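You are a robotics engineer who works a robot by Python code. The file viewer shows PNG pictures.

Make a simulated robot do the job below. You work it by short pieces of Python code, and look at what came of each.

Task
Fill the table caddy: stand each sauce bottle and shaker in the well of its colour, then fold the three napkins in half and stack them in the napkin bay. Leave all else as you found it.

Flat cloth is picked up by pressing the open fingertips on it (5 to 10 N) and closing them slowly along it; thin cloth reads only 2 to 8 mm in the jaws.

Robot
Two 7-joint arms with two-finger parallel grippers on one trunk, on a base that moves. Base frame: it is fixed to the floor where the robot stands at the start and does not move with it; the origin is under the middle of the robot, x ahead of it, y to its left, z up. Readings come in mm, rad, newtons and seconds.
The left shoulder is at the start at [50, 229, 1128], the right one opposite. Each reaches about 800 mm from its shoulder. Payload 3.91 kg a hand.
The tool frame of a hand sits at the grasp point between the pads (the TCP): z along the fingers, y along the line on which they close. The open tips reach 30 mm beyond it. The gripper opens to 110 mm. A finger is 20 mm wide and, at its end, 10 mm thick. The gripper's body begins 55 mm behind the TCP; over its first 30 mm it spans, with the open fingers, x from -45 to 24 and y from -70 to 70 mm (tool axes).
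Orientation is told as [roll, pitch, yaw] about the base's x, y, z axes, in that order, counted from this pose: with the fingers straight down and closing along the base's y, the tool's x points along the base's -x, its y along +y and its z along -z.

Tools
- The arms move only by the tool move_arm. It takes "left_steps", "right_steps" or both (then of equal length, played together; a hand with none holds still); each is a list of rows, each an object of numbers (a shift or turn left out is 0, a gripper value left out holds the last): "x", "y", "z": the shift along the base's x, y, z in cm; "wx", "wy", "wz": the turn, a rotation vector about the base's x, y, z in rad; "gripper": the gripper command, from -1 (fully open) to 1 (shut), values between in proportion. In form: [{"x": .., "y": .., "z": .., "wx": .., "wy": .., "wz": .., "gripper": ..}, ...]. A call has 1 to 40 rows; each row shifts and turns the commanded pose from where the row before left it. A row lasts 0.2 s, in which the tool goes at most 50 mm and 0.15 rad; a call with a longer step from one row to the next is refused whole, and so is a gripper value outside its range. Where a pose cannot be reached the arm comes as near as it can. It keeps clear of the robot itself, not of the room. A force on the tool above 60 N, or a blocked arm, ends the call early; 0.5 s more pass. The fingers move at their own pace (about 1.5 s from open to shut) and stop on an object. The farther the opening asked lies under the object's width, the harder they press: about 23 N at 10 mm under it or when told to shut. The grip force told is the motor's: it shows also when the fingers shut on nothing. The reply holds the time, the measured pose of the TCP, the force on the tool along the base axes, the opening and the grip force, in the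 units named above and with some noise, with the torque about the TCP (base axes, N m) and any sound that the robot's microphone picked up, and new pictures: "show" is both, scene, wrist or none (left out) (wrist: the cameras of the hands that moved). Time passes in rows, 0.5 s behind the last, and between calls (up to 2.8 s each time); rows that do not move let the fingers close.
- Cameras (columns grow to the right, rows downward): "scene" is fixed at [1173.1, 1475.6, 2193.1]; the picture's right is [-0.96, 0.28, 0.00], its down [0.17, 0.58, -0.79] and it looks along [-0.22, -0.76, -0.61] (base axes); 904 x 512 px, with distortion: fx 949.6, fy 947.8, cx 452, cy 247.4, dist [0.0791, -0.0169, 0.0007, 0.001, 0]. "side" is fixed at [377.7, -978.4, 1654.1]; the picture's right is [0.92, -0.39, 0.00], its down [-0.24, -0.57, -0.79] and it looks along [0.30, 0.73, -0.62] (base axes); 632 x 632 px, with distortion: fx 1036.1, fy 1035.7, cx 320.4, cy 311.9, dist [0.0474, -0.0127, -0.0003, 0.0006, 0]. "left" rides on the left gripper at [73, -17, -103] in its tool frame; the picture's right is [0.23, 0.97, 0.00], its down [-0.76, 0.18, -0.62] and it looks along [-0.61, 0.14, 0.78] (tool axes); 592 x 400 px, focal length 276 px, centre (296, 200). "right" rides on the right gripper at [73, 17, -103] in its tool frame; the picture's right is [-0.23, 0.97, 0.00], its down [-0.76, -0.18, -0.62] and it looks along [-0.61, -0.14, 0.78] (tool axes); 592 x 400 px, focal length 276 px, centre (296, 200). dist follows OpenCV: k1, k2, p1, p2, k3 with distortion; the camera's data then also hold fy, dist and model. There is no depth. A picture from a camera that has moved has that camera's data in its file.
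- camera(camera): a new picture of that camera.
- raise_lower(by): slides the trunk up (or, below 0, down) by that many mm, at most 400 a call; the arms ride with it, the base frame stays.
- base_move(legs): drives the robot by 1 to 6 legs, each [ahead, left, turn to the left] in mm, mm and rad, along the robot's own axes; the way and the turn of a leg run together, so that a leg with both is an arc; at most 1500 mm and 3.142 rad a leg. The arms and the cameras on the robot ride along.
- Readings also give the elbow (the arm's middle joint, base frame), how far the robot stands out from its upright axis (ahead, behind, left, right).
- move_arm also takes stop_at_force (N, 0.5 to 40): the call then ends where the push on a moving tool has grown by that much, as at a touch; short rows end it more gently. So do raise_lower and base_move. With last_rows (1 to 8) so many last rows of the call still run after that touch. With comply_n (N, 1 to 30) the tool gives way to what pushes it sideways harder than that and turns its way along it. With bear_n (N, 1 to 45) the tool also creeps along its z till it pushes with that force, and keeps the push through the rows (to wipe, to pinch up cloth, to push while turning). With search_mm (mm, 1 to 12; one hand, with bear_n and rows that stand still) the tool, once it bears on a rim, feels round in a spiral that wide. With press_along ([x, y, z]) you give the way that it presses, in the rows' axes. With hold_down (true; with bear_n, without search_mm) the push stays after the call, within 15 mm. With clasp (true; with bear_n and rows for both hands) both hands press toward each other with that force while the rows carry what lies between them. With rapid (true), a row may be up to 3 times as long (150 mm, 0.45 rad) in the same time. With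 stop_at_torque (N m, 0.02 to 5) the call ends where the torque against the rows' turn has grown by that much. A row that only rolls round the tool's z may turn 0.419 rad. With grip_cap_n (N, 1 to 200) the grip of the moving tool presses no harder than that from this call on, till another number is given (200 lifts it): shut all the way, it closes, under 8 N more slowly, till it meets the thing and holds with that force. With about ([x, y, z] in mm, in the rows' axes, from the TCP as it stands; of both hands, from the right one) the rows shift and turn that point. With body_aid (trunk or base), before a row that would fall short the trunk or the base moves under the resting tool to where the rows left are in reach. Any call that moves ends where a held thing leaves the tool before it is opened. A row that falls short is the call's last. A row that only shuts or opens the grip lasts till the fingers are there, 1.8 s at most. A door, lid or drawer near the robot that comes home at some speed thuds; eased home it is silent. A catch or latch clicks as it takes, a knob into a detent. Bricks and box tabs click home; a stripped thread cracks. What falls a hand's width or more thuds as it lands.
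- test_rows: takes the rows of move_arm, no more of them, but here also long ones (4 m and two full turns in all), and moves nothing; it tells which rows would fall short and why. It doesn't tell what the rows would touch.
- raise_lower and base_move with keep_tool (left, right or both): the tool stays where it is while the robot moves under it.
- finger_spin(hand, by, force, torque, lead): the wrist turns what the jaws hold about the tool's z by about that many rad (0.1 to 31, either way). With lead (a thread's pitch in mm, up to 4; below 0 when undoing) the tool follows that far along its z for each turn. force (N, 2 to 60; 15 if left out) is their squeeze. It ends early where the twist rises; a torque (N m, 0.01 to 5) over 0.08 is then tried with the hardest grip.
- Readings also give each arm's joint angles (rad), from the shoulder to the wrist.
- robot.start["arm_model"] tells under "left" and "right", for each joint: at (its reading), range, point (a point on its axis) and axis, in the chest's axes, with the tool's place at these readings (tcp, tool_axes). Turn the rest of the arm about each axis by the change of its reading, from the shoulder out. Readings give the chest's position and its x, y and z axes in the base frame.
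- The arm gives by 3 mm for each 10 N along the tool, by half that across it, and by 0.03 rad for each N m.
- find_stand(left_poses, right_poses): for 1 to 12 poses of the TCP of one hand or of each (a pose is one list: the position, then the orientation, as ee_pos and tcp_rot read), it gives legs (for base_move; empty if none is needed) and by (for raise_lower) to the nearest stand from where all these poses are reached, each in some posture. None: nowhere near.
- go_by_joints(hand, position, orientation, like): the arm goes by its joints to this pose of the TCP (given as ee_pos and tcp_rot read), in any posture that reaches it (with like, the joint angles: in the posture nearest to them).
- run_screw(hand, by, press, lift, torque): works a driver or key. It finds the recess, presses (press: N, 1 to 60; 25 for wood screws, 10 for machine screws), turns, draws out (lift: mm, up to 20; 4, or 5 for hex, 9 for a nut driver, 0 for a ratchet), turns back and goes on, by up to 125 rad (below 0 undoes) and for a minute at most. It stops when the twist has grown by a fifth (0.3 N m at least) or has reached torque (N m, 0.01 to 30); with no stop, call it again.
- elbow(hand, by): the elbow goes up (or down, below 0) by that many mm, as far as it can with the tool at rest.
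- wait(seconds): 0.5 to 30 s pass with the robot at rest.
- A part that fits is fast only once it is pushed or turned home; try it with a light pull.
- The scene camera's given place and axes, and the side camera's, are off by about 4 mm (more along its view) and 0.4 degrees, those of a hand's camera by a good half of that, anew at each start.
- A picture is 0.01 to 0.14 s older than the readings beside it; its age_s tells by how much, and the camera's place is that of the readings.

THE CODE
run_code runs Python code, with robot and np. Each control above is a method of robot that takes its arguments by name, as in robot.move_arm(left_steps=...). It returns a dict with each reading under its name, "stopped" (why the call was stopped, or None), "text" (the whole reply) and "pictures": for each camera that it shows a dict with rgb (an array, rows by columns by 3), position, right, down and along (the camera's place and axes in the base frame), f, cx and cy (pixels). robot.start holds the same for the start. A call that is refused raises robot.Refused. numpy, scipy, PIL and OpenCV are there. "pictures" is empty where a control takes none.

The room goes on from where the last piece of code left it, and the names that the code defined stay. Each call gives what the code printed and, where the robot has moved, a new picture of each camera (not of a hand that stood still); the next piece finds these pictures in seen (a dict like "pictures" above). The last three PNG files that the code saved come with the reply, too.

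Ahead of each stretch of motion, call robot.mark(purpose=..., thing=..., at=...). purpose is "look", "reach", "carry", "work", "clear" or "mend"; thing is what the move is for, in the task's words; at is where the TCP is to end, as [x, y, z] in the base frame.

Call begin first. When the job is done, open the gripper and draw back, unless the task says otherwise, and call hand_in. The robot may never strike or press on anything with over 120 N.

Request:
begin()

```text
The code runs in /workdir/runs/start0.
time_s: 0.0
left_ee_pos: [493.8, 76.4, 1078.0]
left_tcp_rot: [0.002, 0.004, 0.007]
left_force: [0.0, 0.0, 0.0]
left_wrist_torque: [0.0, 0.0, 0.0]
left_width: 110.2
left_grip_force: 0.1
left_joint angles: [1.827, 0.374, -1.501, 1.412, -1.354, 1.772, -2.066]
left_elbow: [335.8, 324.0, 1205.1]
right_ee_pos: [367.3, -293.5, 1020.9]
right_tcp_rot: [-0.009, 0.004, 0.003]
right_force: [0.0, 0.0, 0.0]
right_wrist_torque: [0.0, 0.0, 0.0]
right_width: 110.2
right_grip_force: 0.0
right_joint angles: [1.915, 1.22, -1.674, 2.115, -1.358, 1.707, -2.241]
right_elbow: [169.2, -513.0, 1169.0]
trunk travel left (down, up): [-348.0, 155.0]
robot x, y, heading: [-1.5, -1.9, -0.002]
stands out: [540.0, 300.0, 380.0, 580.0]
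chest position: [0.2, -0.1, 1128.3]
chest axes: [[1.0, 0.0, 0.0], [0.0, 1.0, 0.0], [0.0, 0.0, 1.0]]
at 0 s; pictures: scene, right, left, side
```

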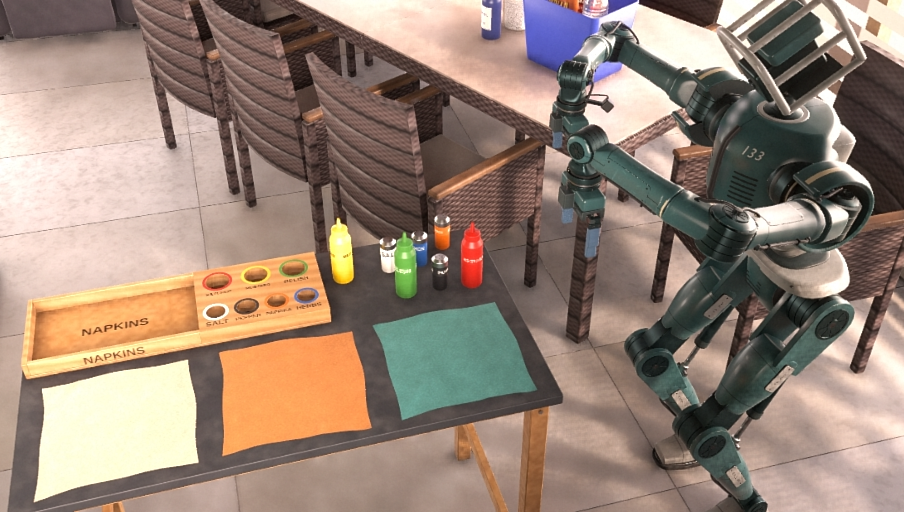

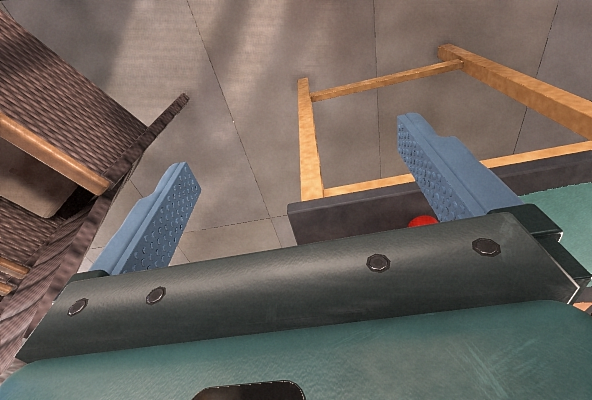

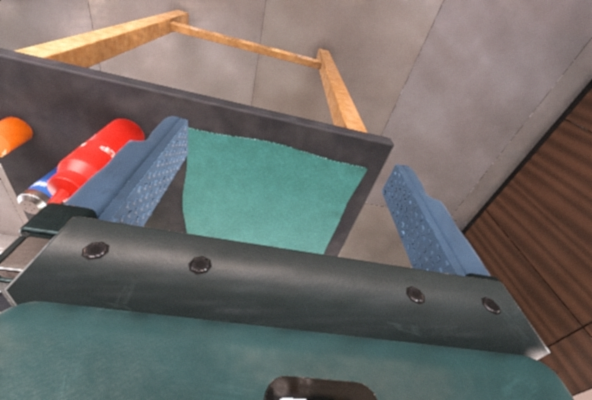

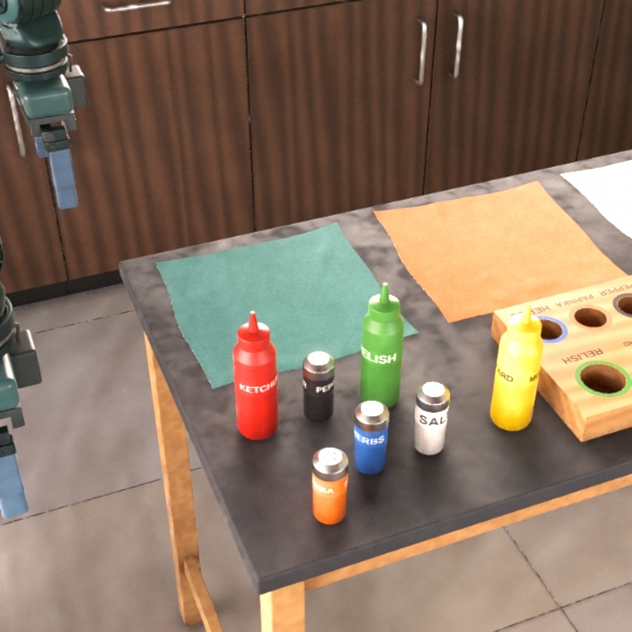

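```python
import numpy as np, cv2, json
from PIL import Image
S=robot.start
print(S.keys())
for k,v in S['pictures'].items():
    print(k,{a:(b if a!='rgb' else b.shape) for a,b in v.items()})
print(S['arm_model'])
print([m for m in dir(robot) if not m.startswith('_')])
def save(img,name,scale=1,crop=None):
    a=img
    if crop: a=a[crop[1]:crop[3],crop[0]:crop[2]]
    a=cv2.resize(a,None,fx=scale,fy=scale,interpolation=cv2.INTER_CUBIC)
    Image.fromarray(a).save(name)
save(S['pictures']['scene']['rgb'],'a.png',3,(0,190,580,512))
save(S['pictures']['side']['rgb'],'b.png',2.5,(100,140,632,632))
```

```text
dict_keys(['stopped', 'text', 'time_s', 'left_ee_pos', 'left_tcp_rot', 'left_force', 'left_wrist_torque', 'left_width', 'left_grip_force', 'left_joint angles', 'left_elbow', 'right_ee_pos', 'right_tcp_rot', 'right_force', 'right_wrist_torque', 'right_width', 'right_grip_force', 'right_joint angles', 'right_elbow', 'trunk travel left (down, up)', 'robot x, y, heading', 'stands out', 'chest position', 'chest axes', 'pictures', 'arm_model'])
scene {'position': array([1173.1, 1475.6, 2193.1]), 'right': array([-0.9594,  0.2821,  0.    ]), 'down': array([ 0.1717,  0.584 , -0.7934]), 'along': array([-0.2238, -0.7611, -0.6087]), 'f': 949.6, 'cx': 452.0, 'cy': 247.4, 'fy': 947.8, 'dist': array([ 0.0791, -0.0169,  0.0007,  0.001 ,  0.    ]), 'model': 'radial', 'age_s': 0.055, 'rgb': (512, 904, 3)}
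right {'position': array([ 294.8, -275.8, 1122.3]), 'right': array([ 0.2256,  0.9742, -0.0086]), 'down': array([ 0.7642, -0.1715,  0.6218]), 'along': array([ 0.6043, -0.1468, -0.7832]), 'f': 276.4, 'cx': 296.0, 'cy': 200.0, 'age_s': 0.022, 'rgb': (400, 592, 3)}
left {'position': array([ 421.1,   58. , 1180.7]), 'right': array([-0.2316,  0.9728,  0.0033]), 'down': array([0.7631, 0.1795, 0.6209]), 'along': array([ 0.6035,  0.1463, -0.7839]), 'f': 276.4, 'cx': 296.0, 'cy': 200.0, 'age_s': 0.034, 'rgb': (400, 592, 3)}
side {'position': array([ 377.7, -978.4, 1654.1]), 'right': array([ 0.9228, -0.3853,  0.    ]), 'down': array([-0.2371, -0.5679, -0.7882]), 'along': array([ 0.3037,  0.7273, -0.6155]), 'f': 1036.1, 'cx': 320.4, 'cy': 311.9, 'fy': 1035.7, 'dist': array([ 0.0474, -0.0127, -0.0003,  0.0006,  0.    ]), 'model': 'radial', 'age_s': 0.083, 'rgb': (632, 632, 3)}
{'left': {'at': [1.82771, 0.37367, -1.50029, 1.4118, -1.3549, 1.77151, -2.06682], 'range': [[-1.15192, 2.96706], [-0.40143, 2.56563], [-2.56563, 2.56563], [0.03491, 2.51327], [-2.86234, 2.86234], [-2.00713, 2.00713], [-3.00197, 3.00197]], 'point': [[50.0, 164.6, 0.0], [50.0, 229.0, 0.0], [133.7, 263.0, 22.0], [335.8, 323.6, 76.6], [397.9, 251.3, 99.6], [494.3, 76.0, 139.6], [494.1, 76.1, 84.6]], 'axis': [[0.0, -1.0, 0.0], [-0.2542, 0.0, 0.9672], [-0.9004, -0.3651, -0.2366], [0.2784, -0.0656, -0.9582], [-0.4726, 0.8592, -0.1962], [0.8764, 0.4816, -0.002], [0.0033, -0.002, 1.0]], 'slides': [False, False, False, False, False, False, False], 'tcp': [493.7, 76.4, -50.4], 'tool_axes': [[-1.0, -0.0065, 0.0033], [-0.0065, 1.0, 0.002], [-0.0033, 0.002, -1.0]]}, 'right': {'at': [1.91515, 1.21911, -1.67395, 2.11586, -1.35734, 1.70623, -2.24118], 'range': [[-1.15192, 2.96706], [-0.40143, 2.56563], [-2.56563, 2.56563], [0.03491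, 2.51327], [-2.86234, 2.86234], [-2.00713, 2.00713], [-3.00197, 3.00197]], 'point': [[50.0, -164.6, 0.0], [50.0, -229.0, 0.0], [80.2, -316.3, 10.8], [168.8, -513.2, 40.4], [242.7, -450.8, 56.8], [367.8, -291.8, 82.6], [367.6, -292.2, 27.6]], 'axis': [[0.0, -1.0, 0.0], [0.3375, 0.0, -0.9413], [0.3242, -0.9388, 0.1162], [-0.2447, 0.0355, 0.9689], [0.6132, 0.7797, 0.1263], [-0.7858, 0.6184, -0.0025], [-0.0035, -0.0084, -1.0]], 'slides': [False, False, False, False, False, False, False], 'tcp': [367.1, -293.4, -107.4], 'tool_axes': [[-1.0, -0.0036, 0.0035], [-0.0036, 1.0, -0.0084], [-0.0035, -0.0084, -1.0]]}}
['Refused', 'start']
at 0 s; pictures: a.png, b.png
```

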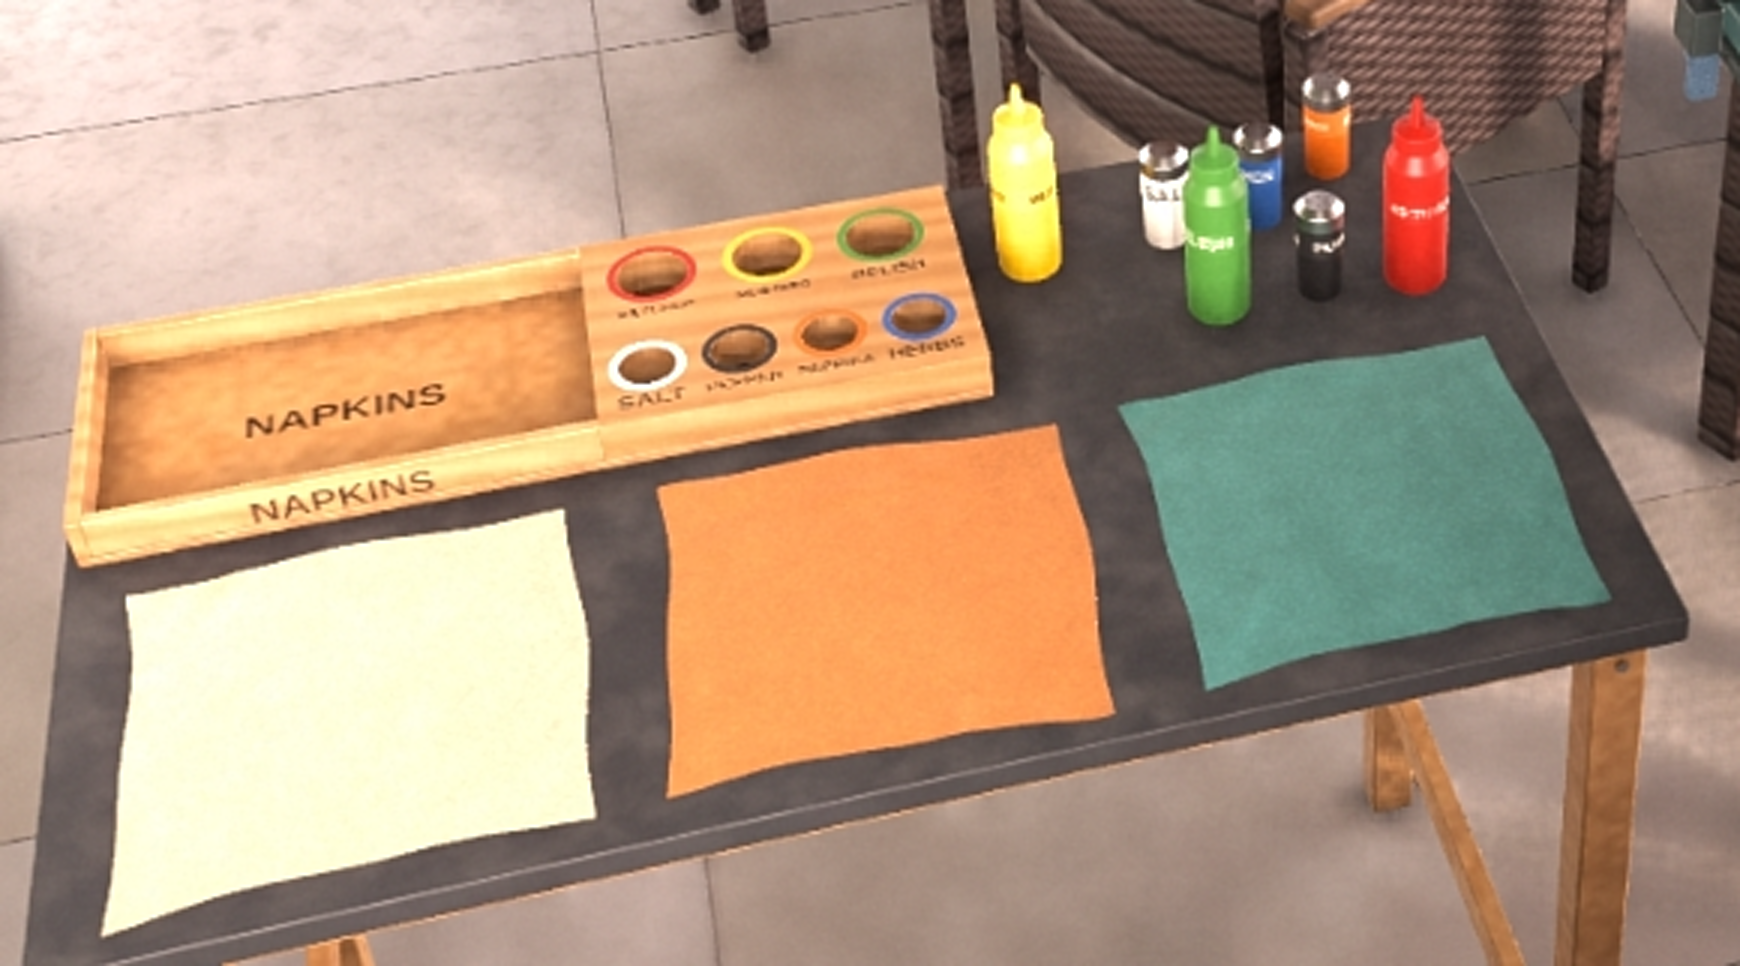

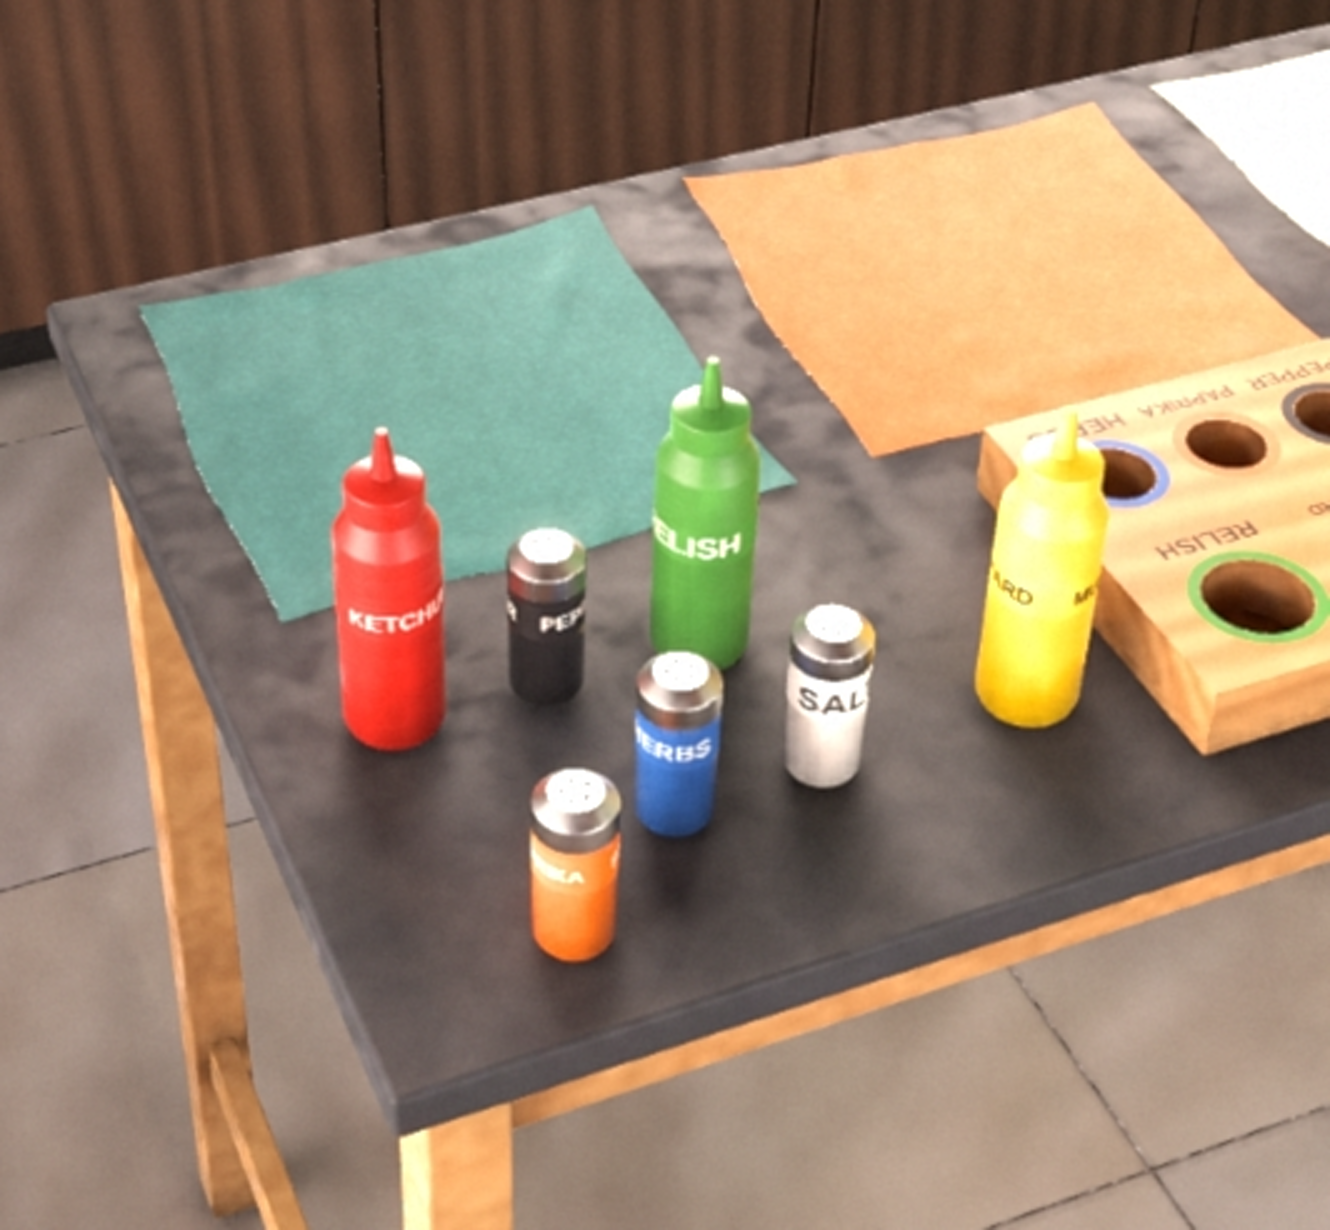

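```python
def K(c): return np.array([[c['f'],0,c['cx']],[0,c.get('fy',c['f']),c['cy']],[0,0,1.]])
def Rm(c):
    R=np.array([c['right'],c['down'],c['along']],float)
    u,_,vt=np.linalg.svd(R); return u@vt
def ray(c,uv):
    d=np.array(c.get('dist',np.zeros(5)),float)
    p=cv2.undistortPoints(np.array([[uv]],float),K(c),d)[0,0]
    v=Rm(c).T@np.array([p[0],p[1],1.]); return np.array(c['position'],float),v/np.linalg.norm(v)
def proj(c,P):
    P=np.atleast_2d(np.array(P,float))
    q=(P-np.array(c['position']))@Rm(c).T
    d=np.array(c.get('dist',np.zeros(5)),float)
    return cv2.projectPoints(q,np.zeros(3),np.zeros(3),K(c),d)[0][:,0]
def onz(c,uv,z):
    o,v=ray(c,uv); return o+v*(z-o[2])/v[2]
def tri(*obs):
    A=np.zeros((3,3));b=np.zeros(3);rs=[]
    for c,uv in obs:
        o,v=ray(c,uv);M=np.eye(3)-np.outer(v,v);A+=M;b+=M@o;rs.append((o,M))
    P=np.linalg.solve(A,b)
    return P,[round(float(np.linalg.norm(M@(P-o))),1) for o,M in rs]
np.set_printoptions(precision=1,suppress=True)
sc=S['pictures']['scene'];sd=S['pictures']['side']
A=lambda x,y:((x+.5)/3-.5,(y+.5)/3-.5+190)
B=lambda x,y:((x+.5)/2.5-.5+100,(y+.5)/2.5-.5+140)
pts={'green c near-left':(A(1611,600),B(141,306)),'green far-left':(A(1206,691),B(594,207)),'green far-right':(A(1118,407),B(797,483)),'green near-right':(A(1484,337),B(280,620)),
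'or near-left':(A(1114,713),B(683,178)),'or far-left':(A(667,798),B(1094,102)),'or near-right':(A(1057,424),B(873,457)),'wh near-left':(A(596,818),B(1150,86)),
'red tip':(A(1417,97),B(381,429)),'grn tip':(A(1214,127),B(713,358)),'yel tip':(A(1016,86),B(1070,412)),
'salt':(A(1163,152),B(832,624)),'pepper':(A(1319,203),B(546,547)),'herbs':(A(1258,134),B(680,671)),'paprika':(A(1326,84),B(575,790)),
'w relish':(A(880,234),B(1259,595)),'w paprika':(A(830,330),B(1225,443)),'table corner':(A(1688,612),B(49,304)),'caddy c':(A(943,186),B(1215,693))}
for k,(a,b) in pts.items():
    print(k,*tri((sc,a),(sd,b)))
```

```text
green c near-left [628.8 231.1 797.4] [0.6, 0.6]
green far-left [909.8 230.6 794.6] [0.4, 0.4]
green far-right [904.2 -53.5 794.4] [0.6, 0.6]
green near-right [622.1 -51.9 794.5] [2.5, 2.5]
or near-left [971.4 234.9 797.8] [0.1, 0.1]
or far-left [1253.3  219.2  794.5] [1.2, 1.2]
or near-right [950.9 -48.9 794. ] [0.1, 0.1]
wh near-left [1296.7  222.3  794.6] [1.4, 1.4]
red tip [ 651.7 -135.3  965.1] [1.8, 1.8]
grn tip [ 805.1 -142.6  964.5] [0.0, 0.0]
yel tip [ 932.6 -236.2  962.5] [0.3, 0.3]
salt [ 823.4 -237.1  876.9] [1.0, 1.0]
pepper [ 726. -141.  878.] [1.4, 1.4]
herbs [ 747.9 -238.9  877.1] [0.8, 0.8]
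paprika [ 678.5 -287.4  877.2] [1.7, 1.7]
w relish [1043.3 -254.6  833.1] [0.2, 0.2]
w paprika [1095.1 -151.2  834.2] [0.3, 0.3]
table corner [581.9 254.7 796. ] [1.4, 1.4]
caddy c [ 986.9 -302.1  831.8] [0.2, 0.2]
at 0 s; pictures: none, as the robot has not moved
```

```python
def avgcam(name,n=6):
    ims=[]
    for i in range(n):
        r=robot.camera(camera=name); c=r['pictures'][name]; ims.append(c['rgb'].astype(float))
    c=dict(c); c['rgb']=np.clip(np.mean(ims,0),0,255).astype(np.uint8); return c
sc0=avgcam('scene');sd0=avgcam('side')
for k,a,z in [('wh c',A(103,936),794),('wh c',A(126,596),794),('wh c',A(565,510),794),('or',A(658,488),794),
 ('caddy',A(943,186),833),('caddy',A(992,353),833),('caddy',A(66,524),833),('caddy',A(87,329),833),('caddy bottom',A(993,394),794),('caddy bottom',A(80,567),794),
 ('bay',A(579,258),833),('bay',A(597,422),833),('bay',A(82,516),833),('bay',A(101,335),833),
 ('ketchup',A(652,273),833),('mustard',A(766,255),833),('relish',A(880,234),833),('salt',A(647,366),833),('pepper',A(739,348),833),('paprika',A(830,331),833),('herbs',A(919,315),833),
 ('table',A(22,962),794),('table',A(65,560),794),('table',A(1688,612),794),('table',A(1456,170),794),('table',A(110,962),794)]:
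    print(k,onz(sc,a,z))
print(onz(sd,B(397,1103),794),onz(sd,B(1330,808),794))
def ortho(c,z,x0,x1,y0,y1,s=1.0,interp=cv2.INTER_CUBIC):
    xs=np.arange(x0,x1,1/s);ys=np.arange(y1,y0,-1/s)
    X,Y=np.meshgrid(xs,ys)
    P=np.stack([X.ravel(),Y.ravel(),np.full(X.size,z)],1)
    q=(P-np.array(c['position']))@Rm(c).T
    x=q[:,0]/q[:,2];y=q[:,1]/q[:,2]
    k1,k2,p1,p2,k3=np.array(c.get('dist',np.zeros(5)),float)
    r2=x*x+y*y;f=1+k1*r2+k2*r2*r2+k3*r2**3
    u=(x*f+2*p1*x*y+p2*(r2+2*x*x))*c['f']+c['cx'];v=(y*f+p1*(r2+2*y*y)+2*p2*x*y)*c.get('fy',c['f'])+c['cy']
    u[q[:,2]<=0]=-1e4
    return cv2.remap(c['rgb'],u.reshape(X.shape).astype(np.float32),v.reshape(X.shape).astype(np.float32),interp)
def grid(im,x0,x1,y0,y1,s,step=50):
    im=im.copy()
    for x in np.arange(np.ceil(x0/step)*step,x1,step):
        u=int(round((x-x0)*s));ov=im.copy();cv2.line(ov,(u,0),(u,im.shape[0]),(0,255,255),1);im=cv2.addWeighted(ov,.4,im,.6,0);cv2.putText(im,str(int(x)),(u+2,12),0,.4,(255,255,255),1)
    for y in np.arange(np.ceil(y0/step)*step,y1,step):
        v=int(round((y1-y)*s));ov=im.copy();cv2.line(ov,(0,v),(im.shape[1],v),(0,255,255),1);im=cv2.addWeighted(ov,.4,im,.6,0);cv2.putText(im,str(int(y)),(2,v-2),0,.4,(255,255,255),1)
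    return im
def osave(c,z,box,s,name,step=50):
    im=grid(ortho(c,z,*box,s),*box,s,step);Image.fromarray(im).save(name);return im
osave(sc0,794,(520,1720,-420,320),1.4,'a.png')
osave(sc0,833,(950,1680,-350,-50),2.3,'b.png')
osave(sd0,833,(950,1250,-350,-50),3,'c.png');
```

```text
wh c [1577.3  227.3  794. ]
wh c [1578.6  -60.5  794. ]
wh c [1295.5  -59.8  794. ]
or [1232.1  -63.6  794. ]
caddy [ 987.  -300.4  833. ]
caddy [986.9 -94.2 833. ]
caddy [1607.9  -99.1  833. ]
caddy [1606.1 -306.8  833. ]
caddy bottom [989.2 -94.  794. ]
caddy bottom [1608.9  -97.9  794. ]
bay [1263.4 -289.6  833. ]
bay [1264.8 -100.3  833. ]
bay [1598.4 -104.1  833. ]
bay [1596.2 -296.9  833. ]
ketchup [1212.9 -256.1  833. ]
mustard [1129.1 -253.5  833. ]
relish [1043.1 -254.5  833. ]
salt [1226.1 -150.5  833. ]
pepper [1160.9 -151.6  833. ]
paprika [1095.4 -151.9  833. ]
herbs [1030.4 -151.4  833. ]
table [1620.5  232.8  794. ]
table [1618.8 -107.8  794. ]
table [582.5 252.7 794. ]
table [ 580.8 -255.4  794. ]
table [1572.4  248.   794. ]
[ 574.3 -345.3  794. ] [1020.1 -354.   794. ]
at 0 s; pictures: a.png, b.png, c.png
```

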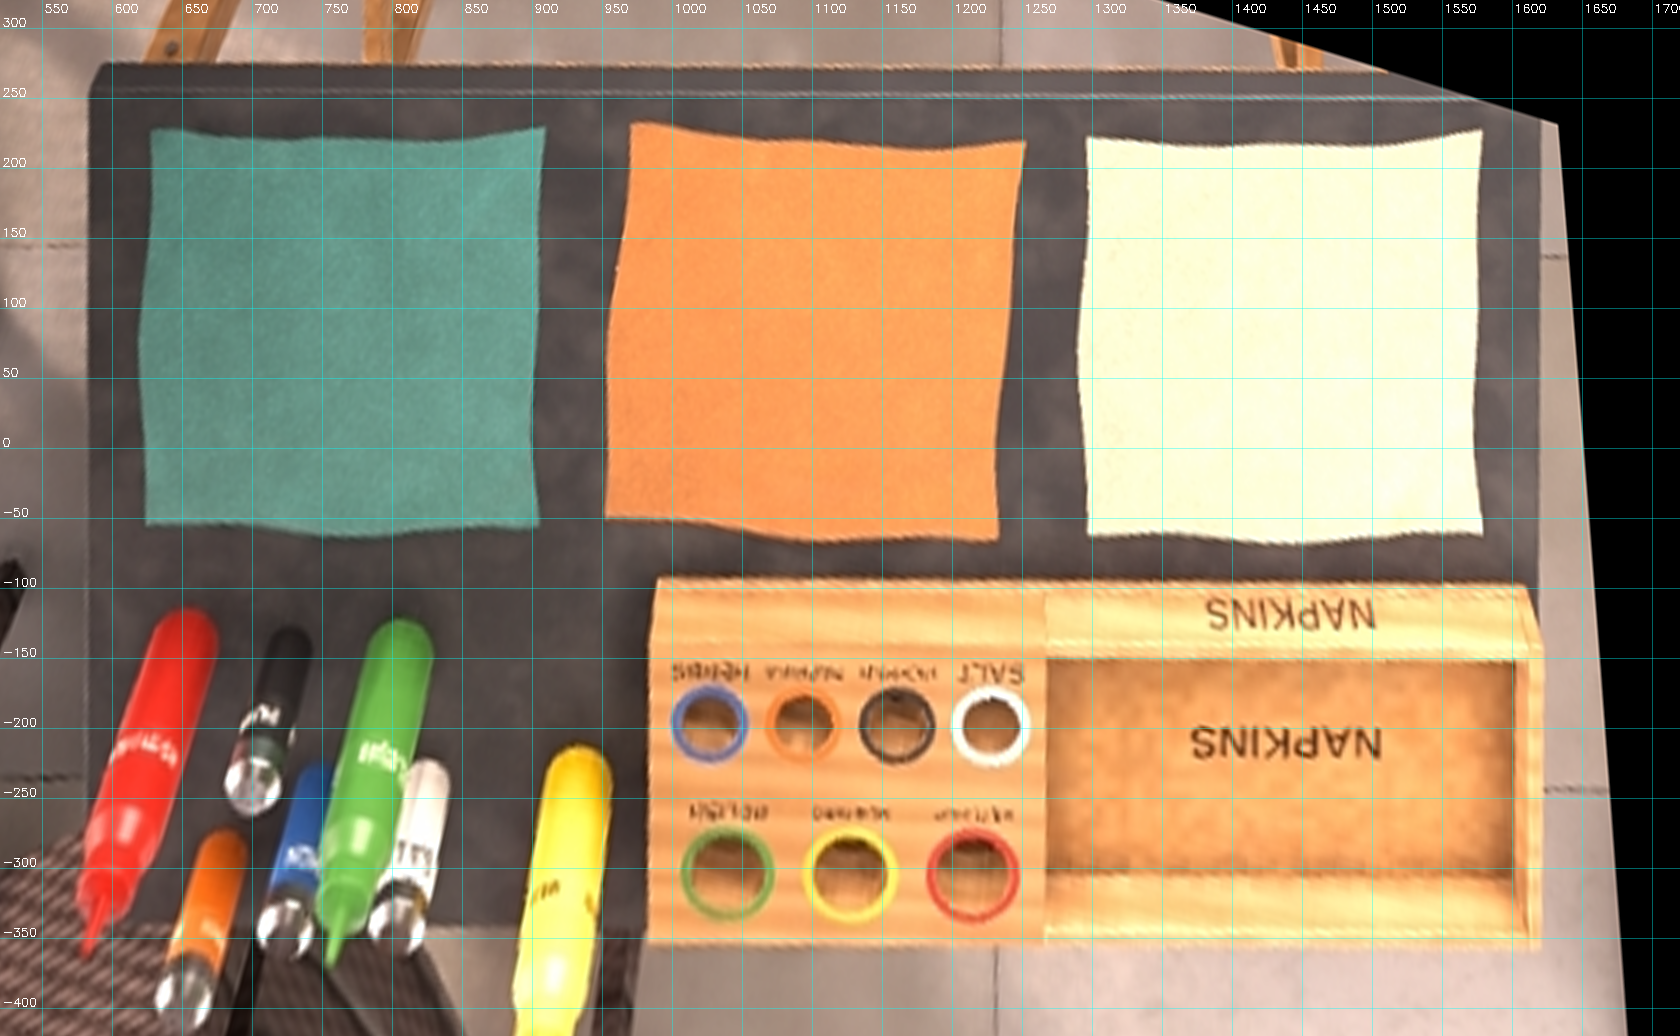

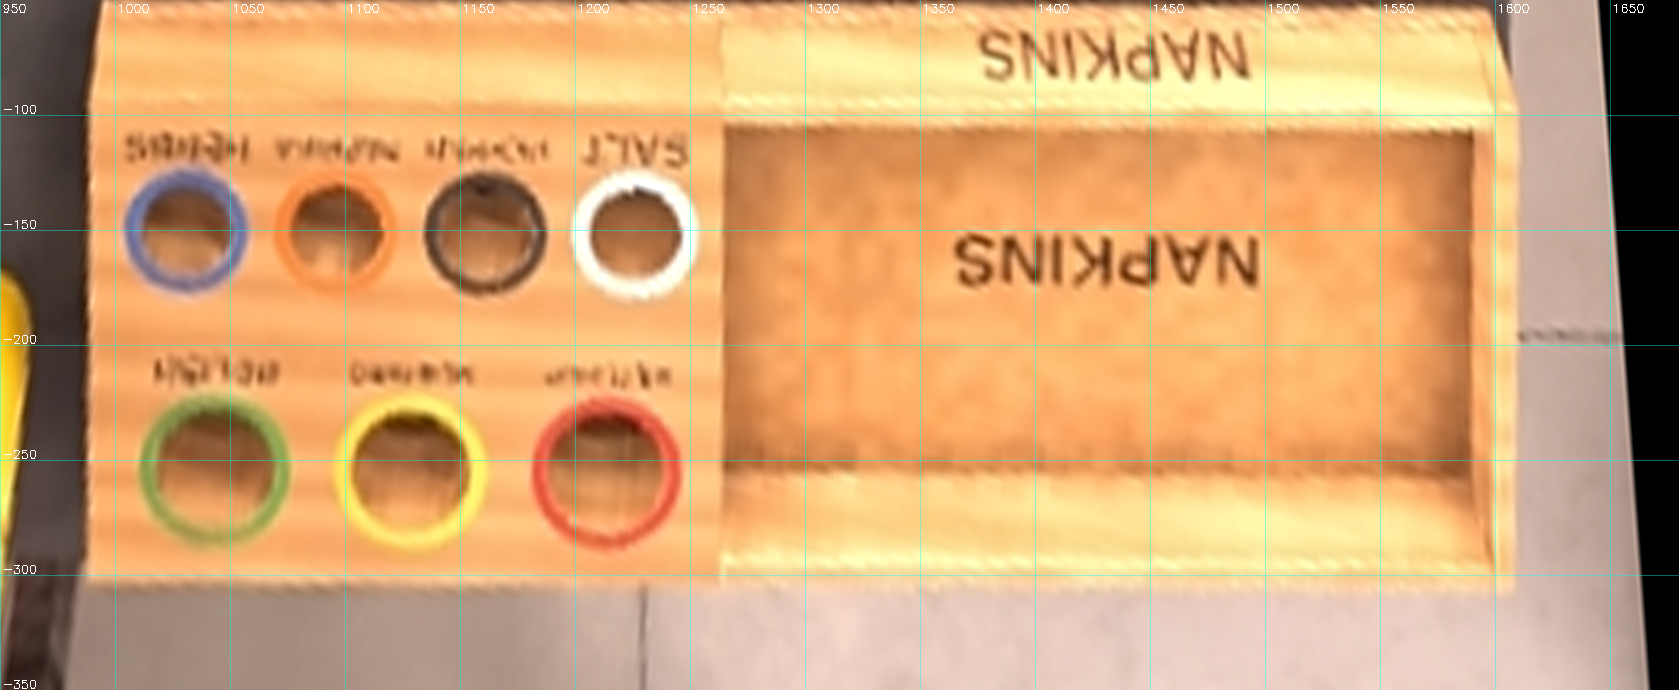

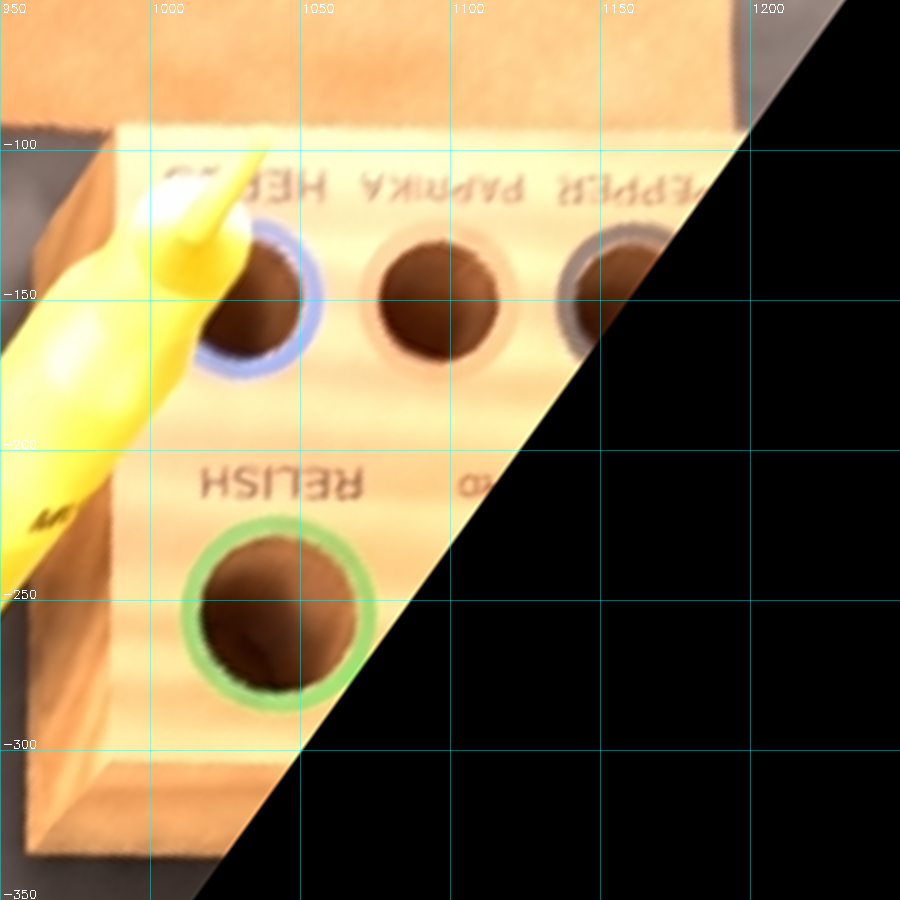

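```python
im=cv2.resize(sc0['rgb'][:, 500:],None,fx=2.5,fy=2.5,interpolation=cv2.INTER_CUBIC)
def dline(im,c,P,Q,col,s,off,n=20):
    pts=proj(c,np.linspace(P,Q,n));pts=((pts-np.array(off)+.5)*s-.5).astype(np.int32)
    cv2.polylines(im,[pts],False,col,1,cv2.LINE_AA);return pts
for x in (-100,0,100,200,300):
    p=dline(im,sc0,[x,100,0],[x,100,1200],(255,255,0) if x==0 else (0,255,255),2.5,(500,0))
    cv2.putText(im,str(x),tuple(int(t) for t in p[-1]),0,.5,(255,0,0),1)
for z in range(0,1300,200):
    p=dline(im,sc0,[-100,100,z],[300,100,z],(0,255,255),2.5,(500,0));cv2.putText(im,str(z),tuple(int(t) for t in p[-1]),0,.5,(255,0,0),1)
Image.fromarray(im).save('a.png')
for uv in [(0,305),(60,296),(118,287),(0,292)]: print('cab',onz(sd0,uv,0))
for uv in [(320,250),(249,235),(170,148),(234,193),(531,285),(578,340)]: print('chair',onz(sc0,uv,0))
print('leg',onz(sd0,(190,622),0),onz(sc0,(463,458),0))
```

```text
cab [ 434.6 1324.9    0. ]
cab [ 586. 1304.    0.]
cab [ 736.5 1284.5    0. ]
cab [ 443.7 1382.3    0. ]
chair [  849.5 -1391.9     0. ]
chair [ 1094.1 -1562.6     0. ]
chair [ 1345.5 -2298.5     0. ]
chair [ 1117.9 -1869.      0. ]
chair [ 156.5 -972.4    0. ]
chair [ 105.3 -656.4    0. ]
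leg [605.9 200.9   0. ] [ 622.6 -282.5    0. ]
at 0 s; pictures: a.png
```

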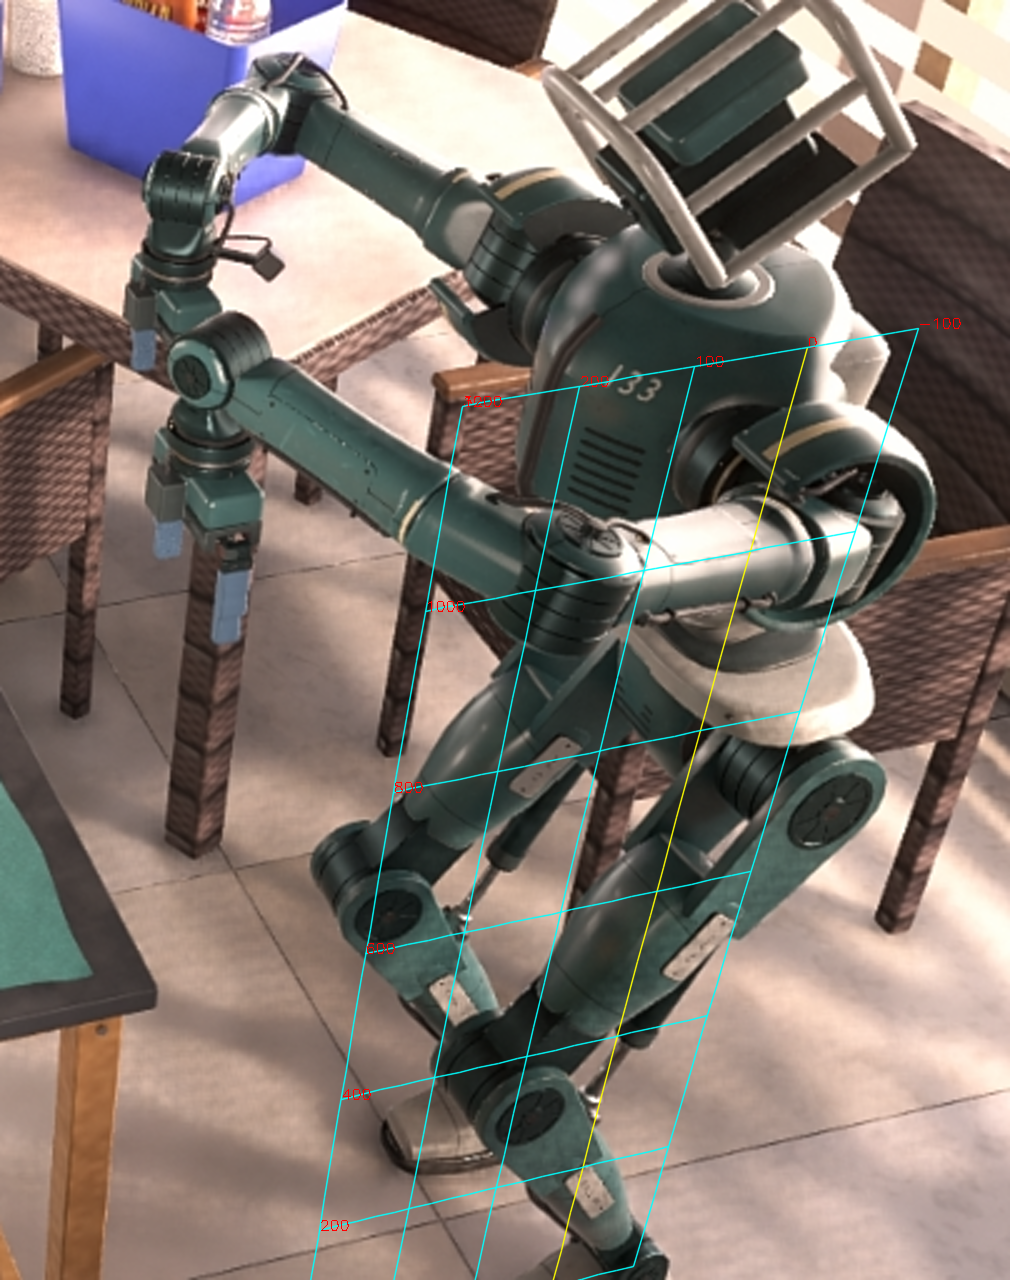

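```python
from scipy.spatial.transform import Rotation as Ro
from scipy.optimize import least_squares
def ony(c,uv,y):
    o,v=ray(c,uv); return o+v*(y-o[1])/v[1]
Z=lambda x,y:((x+.5)/2.5-.5+500,(y+.5)/2.5-.5)
for n,p,y in [('chest',Z(518,470),0),('chest',Z(535,360),0),('chest',Z(570,280),0),('rthigh',Z(520,650),-130),('rthigh',Z(440,735),-130),('rthigh',Z(400,800),-130),('rknee',Z(312,865),-130),
  ('lthigh',Z(650,835),110),('lthigh',Z(570,915),110),('lknee',Z(432,1060),110),('pelvis',Z(620,640),60),('lhip',Z(828,815),190),('lkneeax',Z(530,1115),170),('head',Z(548,80),0),('head',Z(548,80),-100)]:
    print(n,ony(sc0,p,y))
print('toe',onz(sc0,Z(382,1135),10))
R0=np.array([[-1,0,0],[0,1,0],[0,0,-1.]])
def R_from_rpy(r): return Ro.from_euler('xyz',r).as_matrix()@R0
def rpy_from_R(R): return Ro.from_matrix(R@R0.T).as_euler('xyz')
AM=S['arm_model']
def fk(side,q,full=False):
    m=AM[side];R=np.eye(3);t=np.zeros(3);P=[]
    for i in range(7):
        ax=np.array(m['axis'][i]);ax=ax/np.linalg.norm(ax);p=np.array(m['point'][i])
        P.append(R@p+t)
        Ri=Ro.from_rotvec(ax*(q[i]-m['at'][i])).as_matrix()
        t=t+R@(p-Ri@p);R=R@Ri
    T=np.array(m['tool_axes']).T;u,_,vt=np.linalg.svd(T);T=u@vt
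    out=(R@np.array(m['tcp'])+t,R@T)
    return out+(np.array(P),) if full else out
def Rz(a): return Ro.from_rotvec([0,0,a]).as_matrix()
def ik(side,p,R,base,zc,q0,w=0.3):
    Rb=Rz(base[2]);pc=Rb.T@(np.array(p)-np.array([base[0],base[1],zc]));Rc=Rb.T@R
    rg=np.array(AM[side]['range']);q0=np.clip(q0,rg[:,0]+.051,rg[:,1]-.051)
    def f(q):
        a,b=fk(side,q);return np.r_[a-pc,200*Ro.from_matrix(b@Rc.T).as_rotvec(),w*(q-q0)]
    s=least_squares(f,q0,bounds=(rg[:,0]+.05,rg[:,1]-.05));return s.x,np.linalg.norm(s.fun[:6])
def Rtilt(head,a,flip=True):
    # fingers point along heading 'head', a from straight down; jaws level; flip: camera on top
    f=np.array([np.cos(head),np.sin(head),0]);z=np.sin(a)*f+np.cos(a)*np.array([0,0,-1.])
    x=np.cos(a)*f+np.sin(a)*np.array([0,0,1.])
    if not flip:x=-x
    return np.array([x,np.cross(z,x),z]).T
items={'ketchup':(651.7,-135.3),'relish':(805.1,-142.6),'mustard':(932.6,-236.2),'pepper':(726,-141),'salt':(823.4,-237.1),'herbs':(747.9,-238.9),'paprika':(678.5,-287.4)}
wells={'ketchup':(1213,-255.8),'relish':(1043.2,-254.4),'mustard':(1128.5,-254.5),'pepper':(1161,-151.4),'salt':(1226,-151.5),'herbs':(1030.5,-150.6),'paprika':(1095.5,-151)}
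for a in (40,55):
  poses=[]
  for k in ('ketchup','paprika'): poses.append(list(items[k])+[880]+list(rpy_from_R(Rtilt(-np.pi/2-.25,np.radians(a)))))
  for k in ('ketchup','salt'): poses.append(list(wells[k])+[900]+list(rpy_from_R(Rtilt(-np.pi/2+.25,np.radians(a)))))
  try: print(robot.find_stand(right_poses=[[float(t) for t in p] for p in poses])['text'])
  except Exception as e: print('E',e)
```

```text
chest [ 171.5    0.  1051.4]
chest [ 176.3    0.  1161.7]
chest [ 159.     0.  1233.7]
rthigh [  40.7 -130.   727.8]
rthigh [ 112.7 -130.   634.3]
rthigh [ 145.2 -130.   554.5]
rknee [ 235.1 -130.   486.6]
lthigh [ 32.4 110.  690. ]
lthigh [ 97.4 110.  604.7]
lknee [214.2 110.  440.4]
pelvis [ 75.7  60.  890.6]
lhip [-80.3 190.  756.5]
lkneeax [135.8 170.  403.1]
head [ 213.9    0.  1414.1]
head [ 148.9 -100.  1361.3]
toe [  88.1 -136.4   10. ]
legs: [[900.0, 450.0, 0.0]]
by: 0.0
legs: [[900.0, 450.0, 0.0]]
by: 0.0
at 0 s; pictures: scene, side
```

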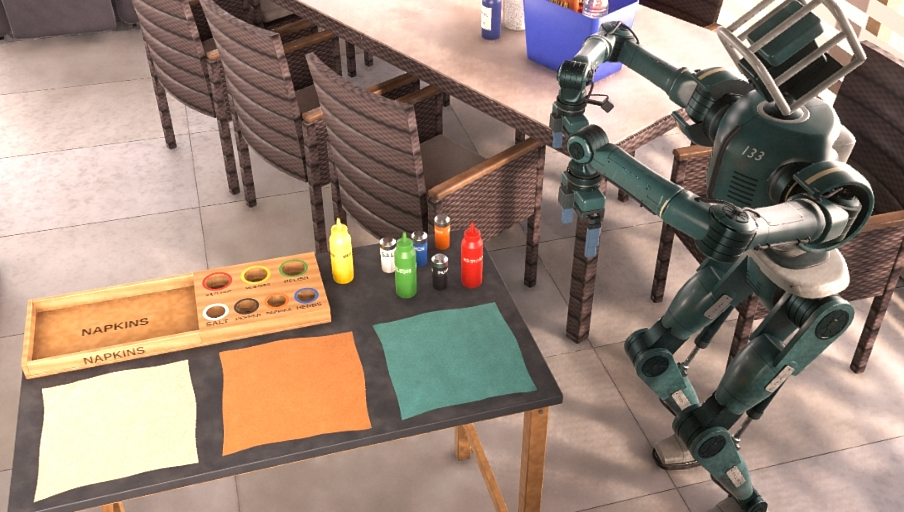

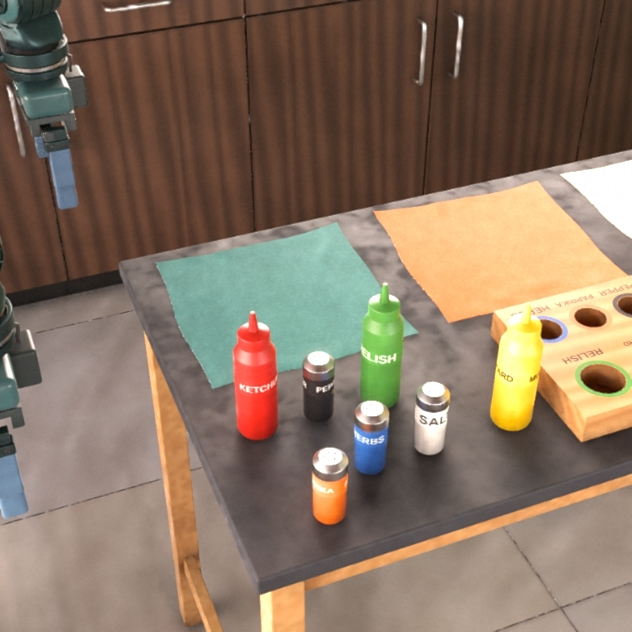

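```python
np.set_printoptions(precision=2,suppress=True,linewidth=160)
H=-np.pi/2
def sh(side,base,zc): 
    return np.array([base[0],base[1],zc])+Rz(base[2])@np.array([50,229 if side=='left' else -229,0])
for base,zc in [((1160,420,H),1128),((1160,420,H),1080)]:
  for a in (40,50):
    print(base,zc,a)
    for nm,D,hd in (('pick',items,-.25),('well',wells,0.12)):
      out=[]
      for k,xy in D.items():
        z=900 if k in('ketchup','relish','mustard') else 860
        R=Rtilt(H+hd,np.radians(a));p=np.array([*xy,z])
        out.append((k,round(np.linalg.norm(p-190*R[:,2]-sh('right',base,zc)))))
      print(' ',nm,out)
base=(1160,420,H);zc=1128
q=np.array(S['right_joint angles'])
for flip in (True,False):
  for k in ('ketchup','paprika'):
    for D,hd in((items,-.25),(wells,.12)):
      q0=q.copy();q0[6]=1.2 if flip else -1.8
      qq,e=ik('right',[*D[k],880],Rtilt(H+hd,np.radians(45),flip),base,zc,q0)
      print(flip,k,qq,round(e,1),fk('right',qq,True)[2][3])
```

```text
(1160, 420, -1.5707963267948966) 1128 40
  pick [('ketchup', 468), ('relish', 414), ('mustard', 496), ('pepper', 447), ('salt', 510), ('herbs', 528), ('paprika', 596)]
  well [('ketchup', 577), ('relish', 519), ('mustard', 542), ('pepper', 471), ('salt', 504), ('herbs', 426), ('paprika', 444)]
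(1160, 420, -1.5707963267948966) 1128 50
  pick [('ketchup', 451), ('relish', 397), ('mustard', 479), ('pepper', 432), ('salt', 494), ('herbs', 512), ('paprika', 579)]
  well [('ketchup', 559), ('relish', 500), ('mustard', 523), ('pepper', 457), ('salt', 490), ('herbs', 412), ('paprika', 430)]
(1160, 420, -1.5707963267948966) 1080 40
  pick [('ketchup', 461), ('relish', 407), ('mustard', 490), ('pepper', 436), ('salt', 500), ('herbs', 519), ('paprika', 588)]
  well [('ketchup', 572), ('relish', 514), ('mustard', 537), ('pepper', 460), ('salt', 494), ('herbs', 415), ('paprika', 433)]
(1160, 420, -1.5707963267948966) 1080 50
  pick [('ketchup', 442), ('relish', 387), ('mustard', 470), ('pepper', 418), ('salt', 482), ('herbs', 500), ('paprika', 568)]
  well [('ketchup', 552), ('relish', 493), ('mustard', 516), ('pepper', 444), ('salt', 478), ('herbs', 397), ('paprika', 416)]
True ketchup [ 1.53  1.31 -1.88  1.56 -2.22  0.6   0.92] 0.0 [ 146.98 -523.97  -10.32]
True ketchup [ 1.5  -0.09 -1.92  0.86 -2.16  0.83  1.22] 0.0 [ 355.98 -182.79  -27.5 ]
True paprika [ 1.45  0.75 -1.8   0.75 -1.73  0.55  0.46] 0.0 [ 288.02 -425.67  -34.39]
True paprika [ 1.47  0.47 -1.81  1.71 -2.52  1.09  1.47] 0.0 [ 333.76 -351.09  -33.05]
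False ketchup [ 1.54  1.31 -1.9   1.56 -2.22  0.59 -2.22] 0.0 [ 147.44 -523.85   -9.24]
False ketchup [ 1.51 -0.09 -1.94  0.86 -2.15  0.82 -1.91] 0.0 [ 356.02 -181.85  -25.4 ]
False paprika [ 1.45  0.75 -1.8   0.75 -1.73  0.54 -2.69] 0.0 [ 288.21 -425.52  -33.93]
False paprika [ 1.49  0.46 -1.83  1.71 -2.51  1.08 -1.66] 0.0 [ 334.97 -349.66  -27.35]
at 0 s; pictures: none, as the robot has not moved
```

```python
def leg_to(cur,goal):
    d=Rz(cur[2]).T@np.array([goal[0]-cur[0],goal[1]-cur[1],0]);th=goal[2]-cur[2]
    if abs(th)<1e-4: return [float(d[0]),float(d[1]),float(th)]
    s=np.sin(th)/th;c=(1-np.cos(th))/th
    a,l=np.linalg.solve([[s,-c],[c,s]],d[:2]);return [float(a),float(l),float(th)]
robot.mark(purpose='reach',thing='ketchup bottle',at=[867,53,1021])
l2=leg_to((220,440,0),(1160,420,H));print(l2)
r=robot.base_move(legs=[[220,440,0],[t/3 for t in l2]])
cur=r['robot x, y, heading'];print(r['stopped'],cur)
th=l2[2]/3;s=np.sin(th)/th;c=(1-np.cos(th))/th
exp=np.array([220,440])+np.array([[s,-c],[c,s]])@np.array(l2[:2])/3;print('expected',exp)
if r['stopped'] is None and np.linalg.norm(exp-np.array(cur[:2]))<35:
    r=robot.base_move(legs=[leg_to(cur,(1160,422,H))])
print(r['text'])
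```

```text
[753.9822368615504, 722.5663103256525, -1.5707963267948966]
None [525.0, 604.6, -0.524]
expected [521.63 605.69]
time_s: 11.5
left_ee_pos: [1225.8, -87.5, 1077.9]
left_tcp_rot: [0.002, 0.004, -1.58]
left_force: [-0.3, -0.2, 0.5]
left_wrist_torque: [0.02, -0.03, -0.01]
left_width: 110.2
left_grip_force: 0.0
left_joint angles: [1.827, 0.374, -1.501, 1.412, -1.354, 1.772, -2.066]
left_elbow: [1475.9, 65.9, 1205.1]
right_ee_pos: [858.1, 44.5, 1020.9]
right_tcp_rot: [-0.008, 0.003, -1.583]
right_force: [0.0, 0.4, 0.0]
right_wrist_torque: [-0.06, 0.0, 0.0]
right_width: 110.2
right_grip_force: 0.1
right_joint angles: [1.915, 1.218, -1.674, 2.115, -1.358, 1.707, -2.241]
right_elbow: [641.9, 246.0, 1169.1]
trunk travel left (down, up): [-348.0, 155.0]
robot x, y, heading: [1155.8, 406.5, -1.586]
stands out: [540.0, 300.0, 380.0, 580.0]
chest position: [1156.7, 407.2, 1128.4]
chest axes: [[-0.0149, -0.9999, 0.0003], [0.9999, -0.0149, 0.0005], [-0.0005, 0.0003, 1.0]]
cut short: leg 1
at 11 s; pictures: scene, right, left, side
```

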